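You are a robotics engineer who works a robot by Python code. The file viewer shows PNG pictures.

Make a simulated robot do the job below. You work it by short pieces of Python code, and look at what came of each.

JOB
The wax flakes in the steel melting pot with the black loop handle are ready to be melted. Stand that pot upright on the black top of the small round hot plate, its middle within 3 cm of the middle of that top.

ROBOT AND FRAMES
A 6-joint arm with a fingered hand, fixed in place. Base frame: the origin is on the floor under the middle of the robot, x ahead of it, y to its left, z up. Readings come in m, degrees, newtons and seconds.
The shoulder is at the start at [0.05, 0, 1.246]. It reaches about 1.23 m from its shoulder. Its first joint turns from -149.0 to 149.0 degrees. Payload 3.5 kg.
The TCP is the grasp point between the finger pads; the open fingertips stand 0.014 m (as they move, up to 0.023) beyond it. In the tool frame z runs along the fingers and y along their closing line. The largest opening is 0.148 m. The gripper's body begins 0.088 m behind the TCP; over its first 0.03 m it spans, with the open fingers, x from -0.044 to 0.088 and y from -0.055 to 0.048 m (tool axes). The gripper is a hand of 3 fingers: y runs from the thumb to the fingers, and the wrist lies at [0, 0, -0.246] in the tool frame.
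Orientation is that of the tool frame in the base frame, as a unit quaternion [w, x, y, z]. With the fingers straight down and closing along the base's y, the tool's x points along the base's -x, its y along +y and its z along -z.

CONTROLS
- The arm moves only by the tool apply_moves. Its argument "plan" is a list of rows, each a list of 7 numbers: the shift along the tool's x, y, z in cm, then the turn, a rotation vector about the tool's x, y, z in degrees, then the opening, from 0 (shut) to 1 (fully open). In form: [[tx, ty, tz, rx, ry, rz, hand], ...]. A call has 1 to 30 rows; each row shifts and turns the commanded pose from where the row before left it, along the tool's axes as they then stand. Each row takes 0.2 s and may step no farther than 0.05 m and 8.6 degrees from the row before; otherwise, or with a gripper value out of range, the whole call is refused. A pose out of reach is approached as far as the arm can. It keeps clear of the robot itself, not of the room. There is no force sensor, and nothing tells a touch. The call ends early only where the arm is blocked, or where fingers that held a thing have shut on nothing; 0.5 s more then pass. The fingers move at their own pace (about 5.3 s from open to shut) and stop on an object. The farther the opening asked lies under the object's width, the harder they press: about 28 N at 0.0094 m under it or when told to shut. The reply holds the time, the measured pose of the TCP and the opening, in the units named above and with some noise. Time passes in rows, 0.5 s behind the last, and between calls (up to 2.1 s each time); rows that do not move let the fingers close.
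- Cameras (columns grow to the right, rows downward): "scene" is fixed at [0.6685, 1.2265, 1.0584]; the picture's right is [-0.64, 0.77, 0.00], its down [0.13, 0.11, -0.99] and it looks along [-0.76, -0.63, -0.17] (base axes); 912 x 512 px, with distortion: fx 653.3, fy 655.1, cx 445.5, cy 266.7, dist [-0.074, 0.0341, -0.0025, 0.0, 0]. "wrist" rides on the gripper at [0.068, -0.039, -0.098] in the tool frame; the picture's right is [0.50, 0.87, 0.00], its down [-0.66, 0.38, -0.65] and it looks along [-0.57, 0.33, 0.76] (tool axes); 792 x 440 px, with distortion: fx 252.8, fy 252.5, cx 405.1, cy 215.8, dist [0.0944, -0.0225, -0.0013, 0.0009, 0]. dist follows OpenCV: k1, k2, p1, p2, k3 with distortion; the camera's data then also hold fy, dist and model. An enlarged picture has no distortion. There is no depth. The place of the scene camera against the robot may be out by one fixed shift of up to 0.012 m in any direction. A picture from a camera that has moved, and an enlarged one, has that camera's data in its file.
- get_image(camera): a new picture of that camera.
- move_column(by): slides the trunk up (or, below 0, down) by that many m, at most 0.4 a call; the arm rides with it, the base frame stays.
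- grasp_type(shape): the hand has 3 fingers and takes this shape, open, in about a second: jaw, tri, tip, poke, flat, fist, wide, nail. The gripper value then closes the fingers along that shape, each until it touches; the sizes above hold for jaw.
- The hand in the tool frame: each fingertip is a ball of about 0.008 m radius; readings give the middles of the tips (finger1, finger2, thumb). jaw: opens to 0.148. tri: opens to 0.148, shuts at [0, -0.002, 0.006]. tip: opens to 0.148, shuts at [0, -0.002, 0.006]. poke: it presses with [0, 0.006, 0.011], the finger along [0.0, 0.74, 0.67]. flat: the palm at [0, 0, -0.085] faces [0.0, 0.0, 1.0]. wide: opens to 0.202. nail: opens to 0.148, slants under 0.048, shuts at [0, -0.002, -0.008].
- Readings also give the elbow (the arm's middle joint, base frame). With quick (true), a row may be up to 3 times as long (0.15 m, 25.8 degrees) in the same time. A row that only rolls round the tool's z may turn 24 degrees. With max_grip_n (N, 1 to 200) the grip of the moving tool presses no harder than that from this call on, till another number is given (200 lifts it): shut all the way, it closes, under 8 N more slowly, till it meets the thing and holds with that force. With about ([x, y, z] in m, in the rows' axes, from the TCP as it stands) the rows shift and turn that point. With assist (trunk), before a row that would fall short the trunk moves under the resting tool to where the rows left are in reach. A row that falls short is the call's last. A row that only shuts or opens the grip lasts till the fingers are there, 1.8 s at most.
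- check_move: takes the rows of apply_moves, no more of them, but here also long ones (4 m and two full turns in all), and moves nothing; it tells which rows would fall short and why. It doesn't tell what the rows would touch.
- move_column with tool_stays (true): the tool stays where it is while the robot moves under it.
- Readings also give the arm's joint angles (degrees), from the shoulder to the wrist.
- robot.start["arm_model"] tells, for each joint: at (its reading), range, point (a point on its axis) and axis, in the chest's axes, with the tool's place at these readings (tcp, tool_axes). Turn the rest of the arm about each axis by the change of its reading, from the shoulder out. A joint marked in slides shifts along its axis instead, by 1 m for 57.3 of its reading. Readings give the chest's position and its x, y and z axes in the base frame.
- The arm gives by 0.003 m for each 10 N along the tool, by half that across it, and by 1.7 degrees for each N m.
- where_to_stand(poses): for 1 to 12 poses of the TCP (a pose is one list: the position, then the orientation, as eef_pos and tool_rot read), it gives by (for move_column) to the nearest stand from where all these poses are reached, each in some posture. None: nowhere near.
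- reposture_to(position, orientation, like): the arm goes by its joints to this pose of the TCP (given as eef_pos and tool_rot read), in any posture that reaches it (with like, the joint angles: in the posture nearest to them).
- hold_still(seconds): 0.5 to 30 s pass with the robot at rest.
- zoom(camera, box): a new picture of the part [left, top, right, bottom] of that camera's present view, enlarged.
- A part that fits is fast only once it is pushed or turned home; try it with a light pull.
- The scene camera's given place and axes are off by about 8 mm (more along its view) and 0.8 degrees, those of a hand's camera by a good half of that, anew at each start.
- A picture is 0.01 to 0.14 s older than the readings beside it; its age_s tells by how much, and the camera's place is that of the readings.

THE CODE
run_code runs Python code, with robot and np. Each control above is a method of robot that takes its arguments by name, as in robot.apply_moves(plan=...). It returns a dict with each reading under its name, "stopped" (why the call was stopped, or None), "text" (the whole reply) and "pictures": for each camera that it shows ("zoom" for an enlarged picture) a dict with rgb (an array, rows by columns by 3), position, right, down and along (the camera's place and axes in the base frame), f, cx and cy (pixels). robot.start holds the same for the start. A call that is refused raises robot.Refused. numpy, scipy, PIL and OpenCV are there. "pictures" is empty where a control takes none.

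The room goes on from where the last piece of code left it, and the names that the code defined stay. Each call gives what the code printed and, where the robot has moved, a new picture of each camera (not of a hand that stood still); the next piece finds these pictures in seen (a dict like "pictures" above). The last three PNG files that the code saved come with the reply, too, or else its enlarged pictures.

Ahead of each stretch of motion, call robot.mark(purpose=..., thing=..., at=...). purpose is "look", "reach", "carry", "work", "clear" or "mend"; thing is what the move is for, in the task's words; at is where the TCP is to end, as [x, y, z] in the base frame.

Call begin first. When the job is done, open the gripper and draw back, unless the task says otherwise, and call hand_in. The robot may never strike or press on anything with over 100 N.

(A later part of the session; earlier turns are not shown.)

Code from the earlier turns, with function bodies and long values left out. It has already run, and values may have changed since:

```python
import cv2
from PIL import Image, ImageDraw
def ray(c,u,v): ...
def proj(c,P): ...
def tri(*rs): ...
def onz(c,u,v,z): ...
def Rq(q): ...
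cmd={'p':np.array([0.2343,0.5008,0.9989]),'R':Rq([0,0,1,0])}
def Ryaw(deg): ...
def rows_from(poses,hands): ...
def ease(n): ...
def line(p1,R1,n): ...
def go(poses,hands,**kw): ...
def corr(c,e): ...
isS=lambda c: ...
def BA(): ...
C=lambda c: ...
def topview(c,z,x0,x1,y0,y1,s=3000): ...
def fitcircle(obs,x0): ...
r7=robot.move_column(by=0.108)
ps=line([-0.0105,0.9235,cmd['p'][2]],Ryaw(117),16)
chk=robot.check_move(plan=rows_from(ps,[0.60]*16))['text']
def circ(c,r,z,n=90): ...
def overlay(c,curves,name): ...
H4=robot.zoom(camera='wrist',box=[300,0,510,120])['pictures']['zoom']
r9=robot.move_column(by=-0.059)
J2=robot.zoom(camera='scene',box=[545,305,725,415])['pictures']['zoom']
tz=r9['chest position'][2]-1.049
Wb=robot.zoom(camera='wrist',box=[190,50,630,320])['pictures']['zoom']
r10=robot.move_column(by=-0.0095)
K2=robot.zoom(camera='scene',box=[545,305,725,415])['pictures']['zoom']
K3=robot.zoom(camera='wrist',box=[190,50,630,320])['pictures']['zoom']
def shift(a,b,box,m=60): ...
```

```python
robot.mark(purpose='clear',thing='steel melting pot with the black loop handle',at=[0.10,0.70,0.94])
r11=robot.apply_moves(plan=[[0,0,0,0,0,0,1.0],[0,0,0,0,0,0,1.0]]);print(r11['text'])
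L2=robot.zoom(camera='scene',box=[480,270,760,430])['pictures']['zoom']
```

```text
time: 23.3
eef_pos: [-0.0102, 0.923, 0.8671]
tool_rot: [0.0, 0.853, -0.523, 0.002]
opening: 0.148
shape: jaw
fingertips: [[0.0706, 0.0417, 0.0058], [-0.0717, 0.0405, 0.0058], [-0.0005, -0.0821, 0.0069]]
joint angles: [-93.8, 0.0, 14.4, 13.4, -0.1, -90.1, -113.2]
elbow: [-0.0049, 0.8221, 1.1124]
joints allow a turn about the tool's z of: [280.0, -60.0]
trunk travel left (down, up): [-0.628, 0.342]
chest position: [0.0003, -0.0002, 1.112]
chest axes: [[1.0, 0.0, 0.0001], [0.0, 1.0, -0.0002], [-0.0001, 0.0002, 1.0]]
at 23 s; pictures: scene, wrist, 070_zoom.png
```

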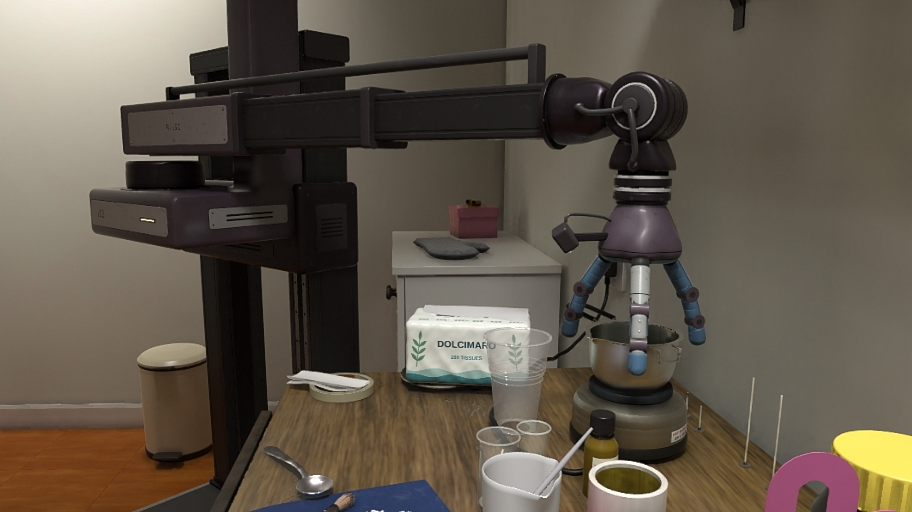

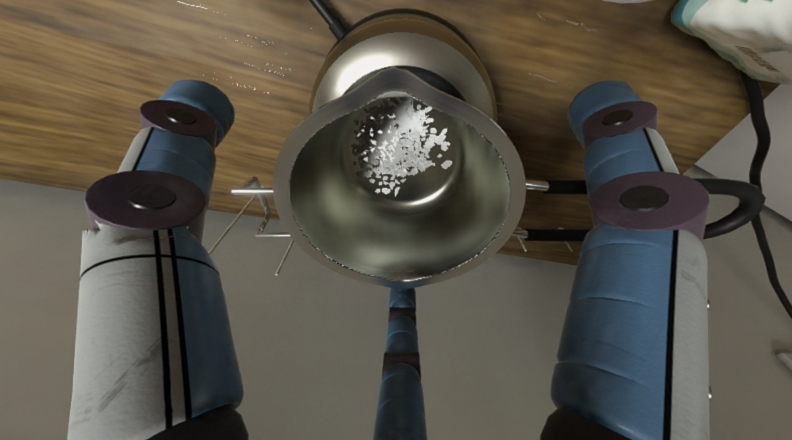

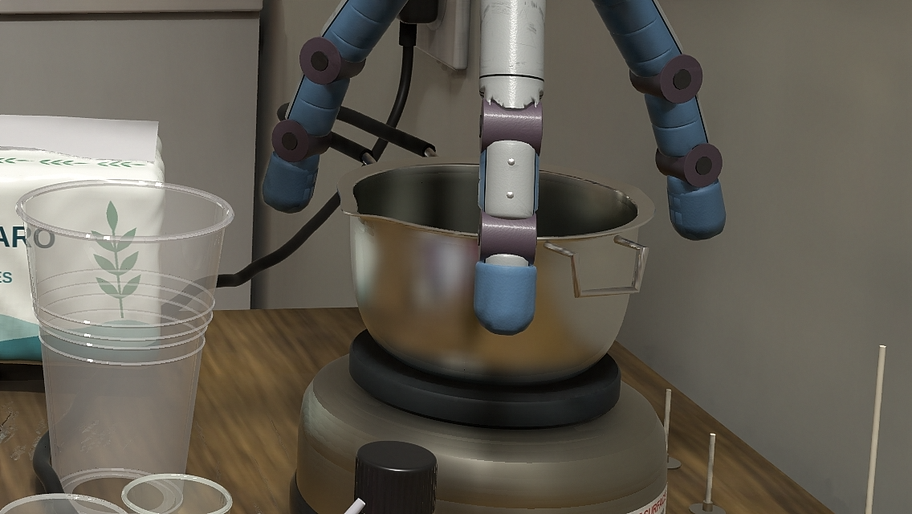

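```python
r12=robot.move_column(by=0.07);print(r12['text'])
ps=line([0.10,0.70,cmd['p'][2]],Ryaw(117),10)
if r12['eef_pos'][2]>0.93: r13=go(ps,[1.0]*10)
M2=robot.zoom(camera='scene',box=[545,305,725,415])['pictures']['zoom']
Wn=robot.get_image(camera='wrist')['pictures']['wrist'];uv=proj(Wn,[-0.0105,0.924,0.85])[0]
M3=robot.zoom(camera='wrist',box=[int(uv[0]-120),int(uv[1]-80),int(uv[0]+160),int(uv[1]+76)])['pictures']['zoom']
cv=[(circ([-0.0105,0.924],0.0455,0.8165),(0,255,0)),(circ([-0.0105,0.924],0.0525,0.8745),(255,0,0))]
overlay(M2,cv,'f1.png');overlay(M3,cv,'f2.png')
```

```text
time: 24.7
eef_pos: [-0.0115, 0.9241, 0.9368]
tool_rot: [0.0, 0.853, -0.523, 0.002]
opening: 0.148
shape: jaw
fingertips: [[0.0706, 0.0417, 0.0058], [-0.0717, 0.0405, 0.0058], [-0.0005, -0.0821, 0.0069]]
joint angles: [-93.8, 0.0, 14.4, 13.4, -0.1, -90.1, -113.2]
elbow: [-0.0029, 0.8235, 1.1837]
trunk travel left (down, up): [-0.698, 0.272]
chest position: [-0.0007, -0.0001, 1.184]
chest axes: [[1.0, 0.0, 0.0001], [0.0, 1.0, -0.0002], [-0.0001, 0.0002, 1.0]]
time: 27.1
eef_pos: [0.1, 0.6996, 0.9368]
tool_rot: [0.0, 0.853, -0.523, 0.002]
opening: 0.148
shape: jaw
fingertips: [[0.0706, 0.0417, 0.0058], [-0.0717, 0.0405, 0.0058], [-0.0005, -0.0821, 0.0069]]
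joint angles: [-86.0, 0.0, 7.9, 7.0, -0.1, -90.0, -121.0]
elbow: [0.0902, 0.6006, 1.1824]
joints allow a turn about the tool's z of: [290.0, -50.0]
trunk travel left (down, up): [-0.698, 0.272]
chest position: [-0.0007, -0.0002, 1.1839]
chest axes: [[1.0, 0.0, 0.0001], [0.0, 1.0, -0.0002], [-0.0001, 0.0002, 1.0]]
at 27 s; pictures: scene, wrist, f1.png, f2.png
```

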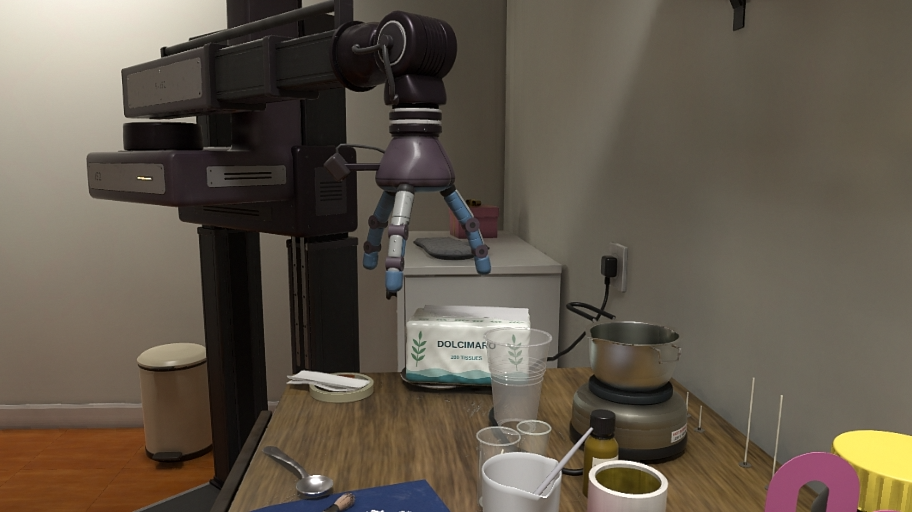

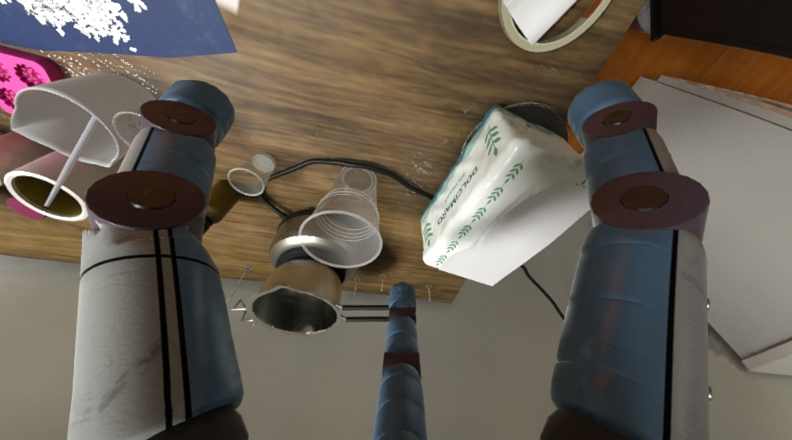

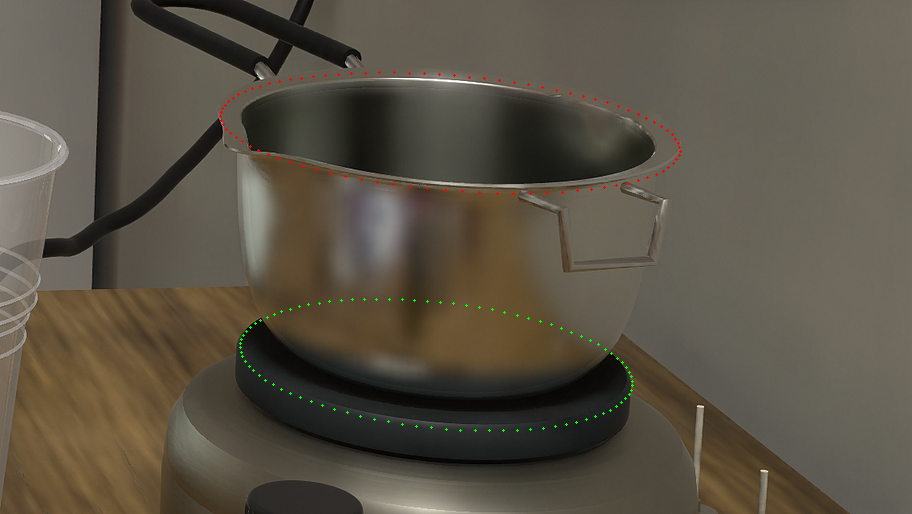

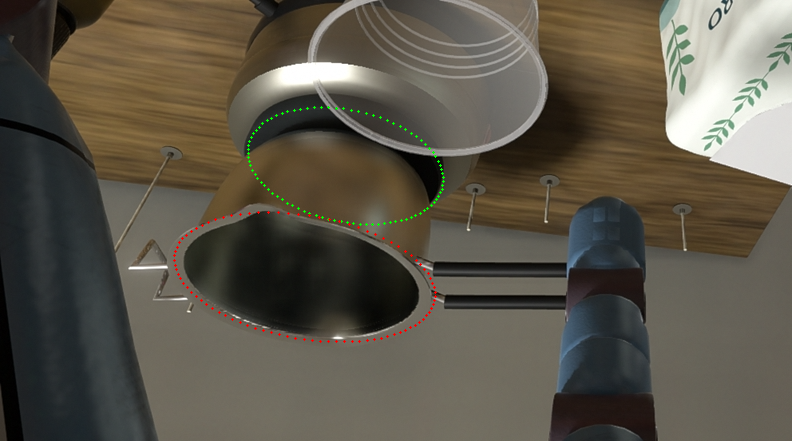

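Request:
hand_in()

```text
Handed in.
```

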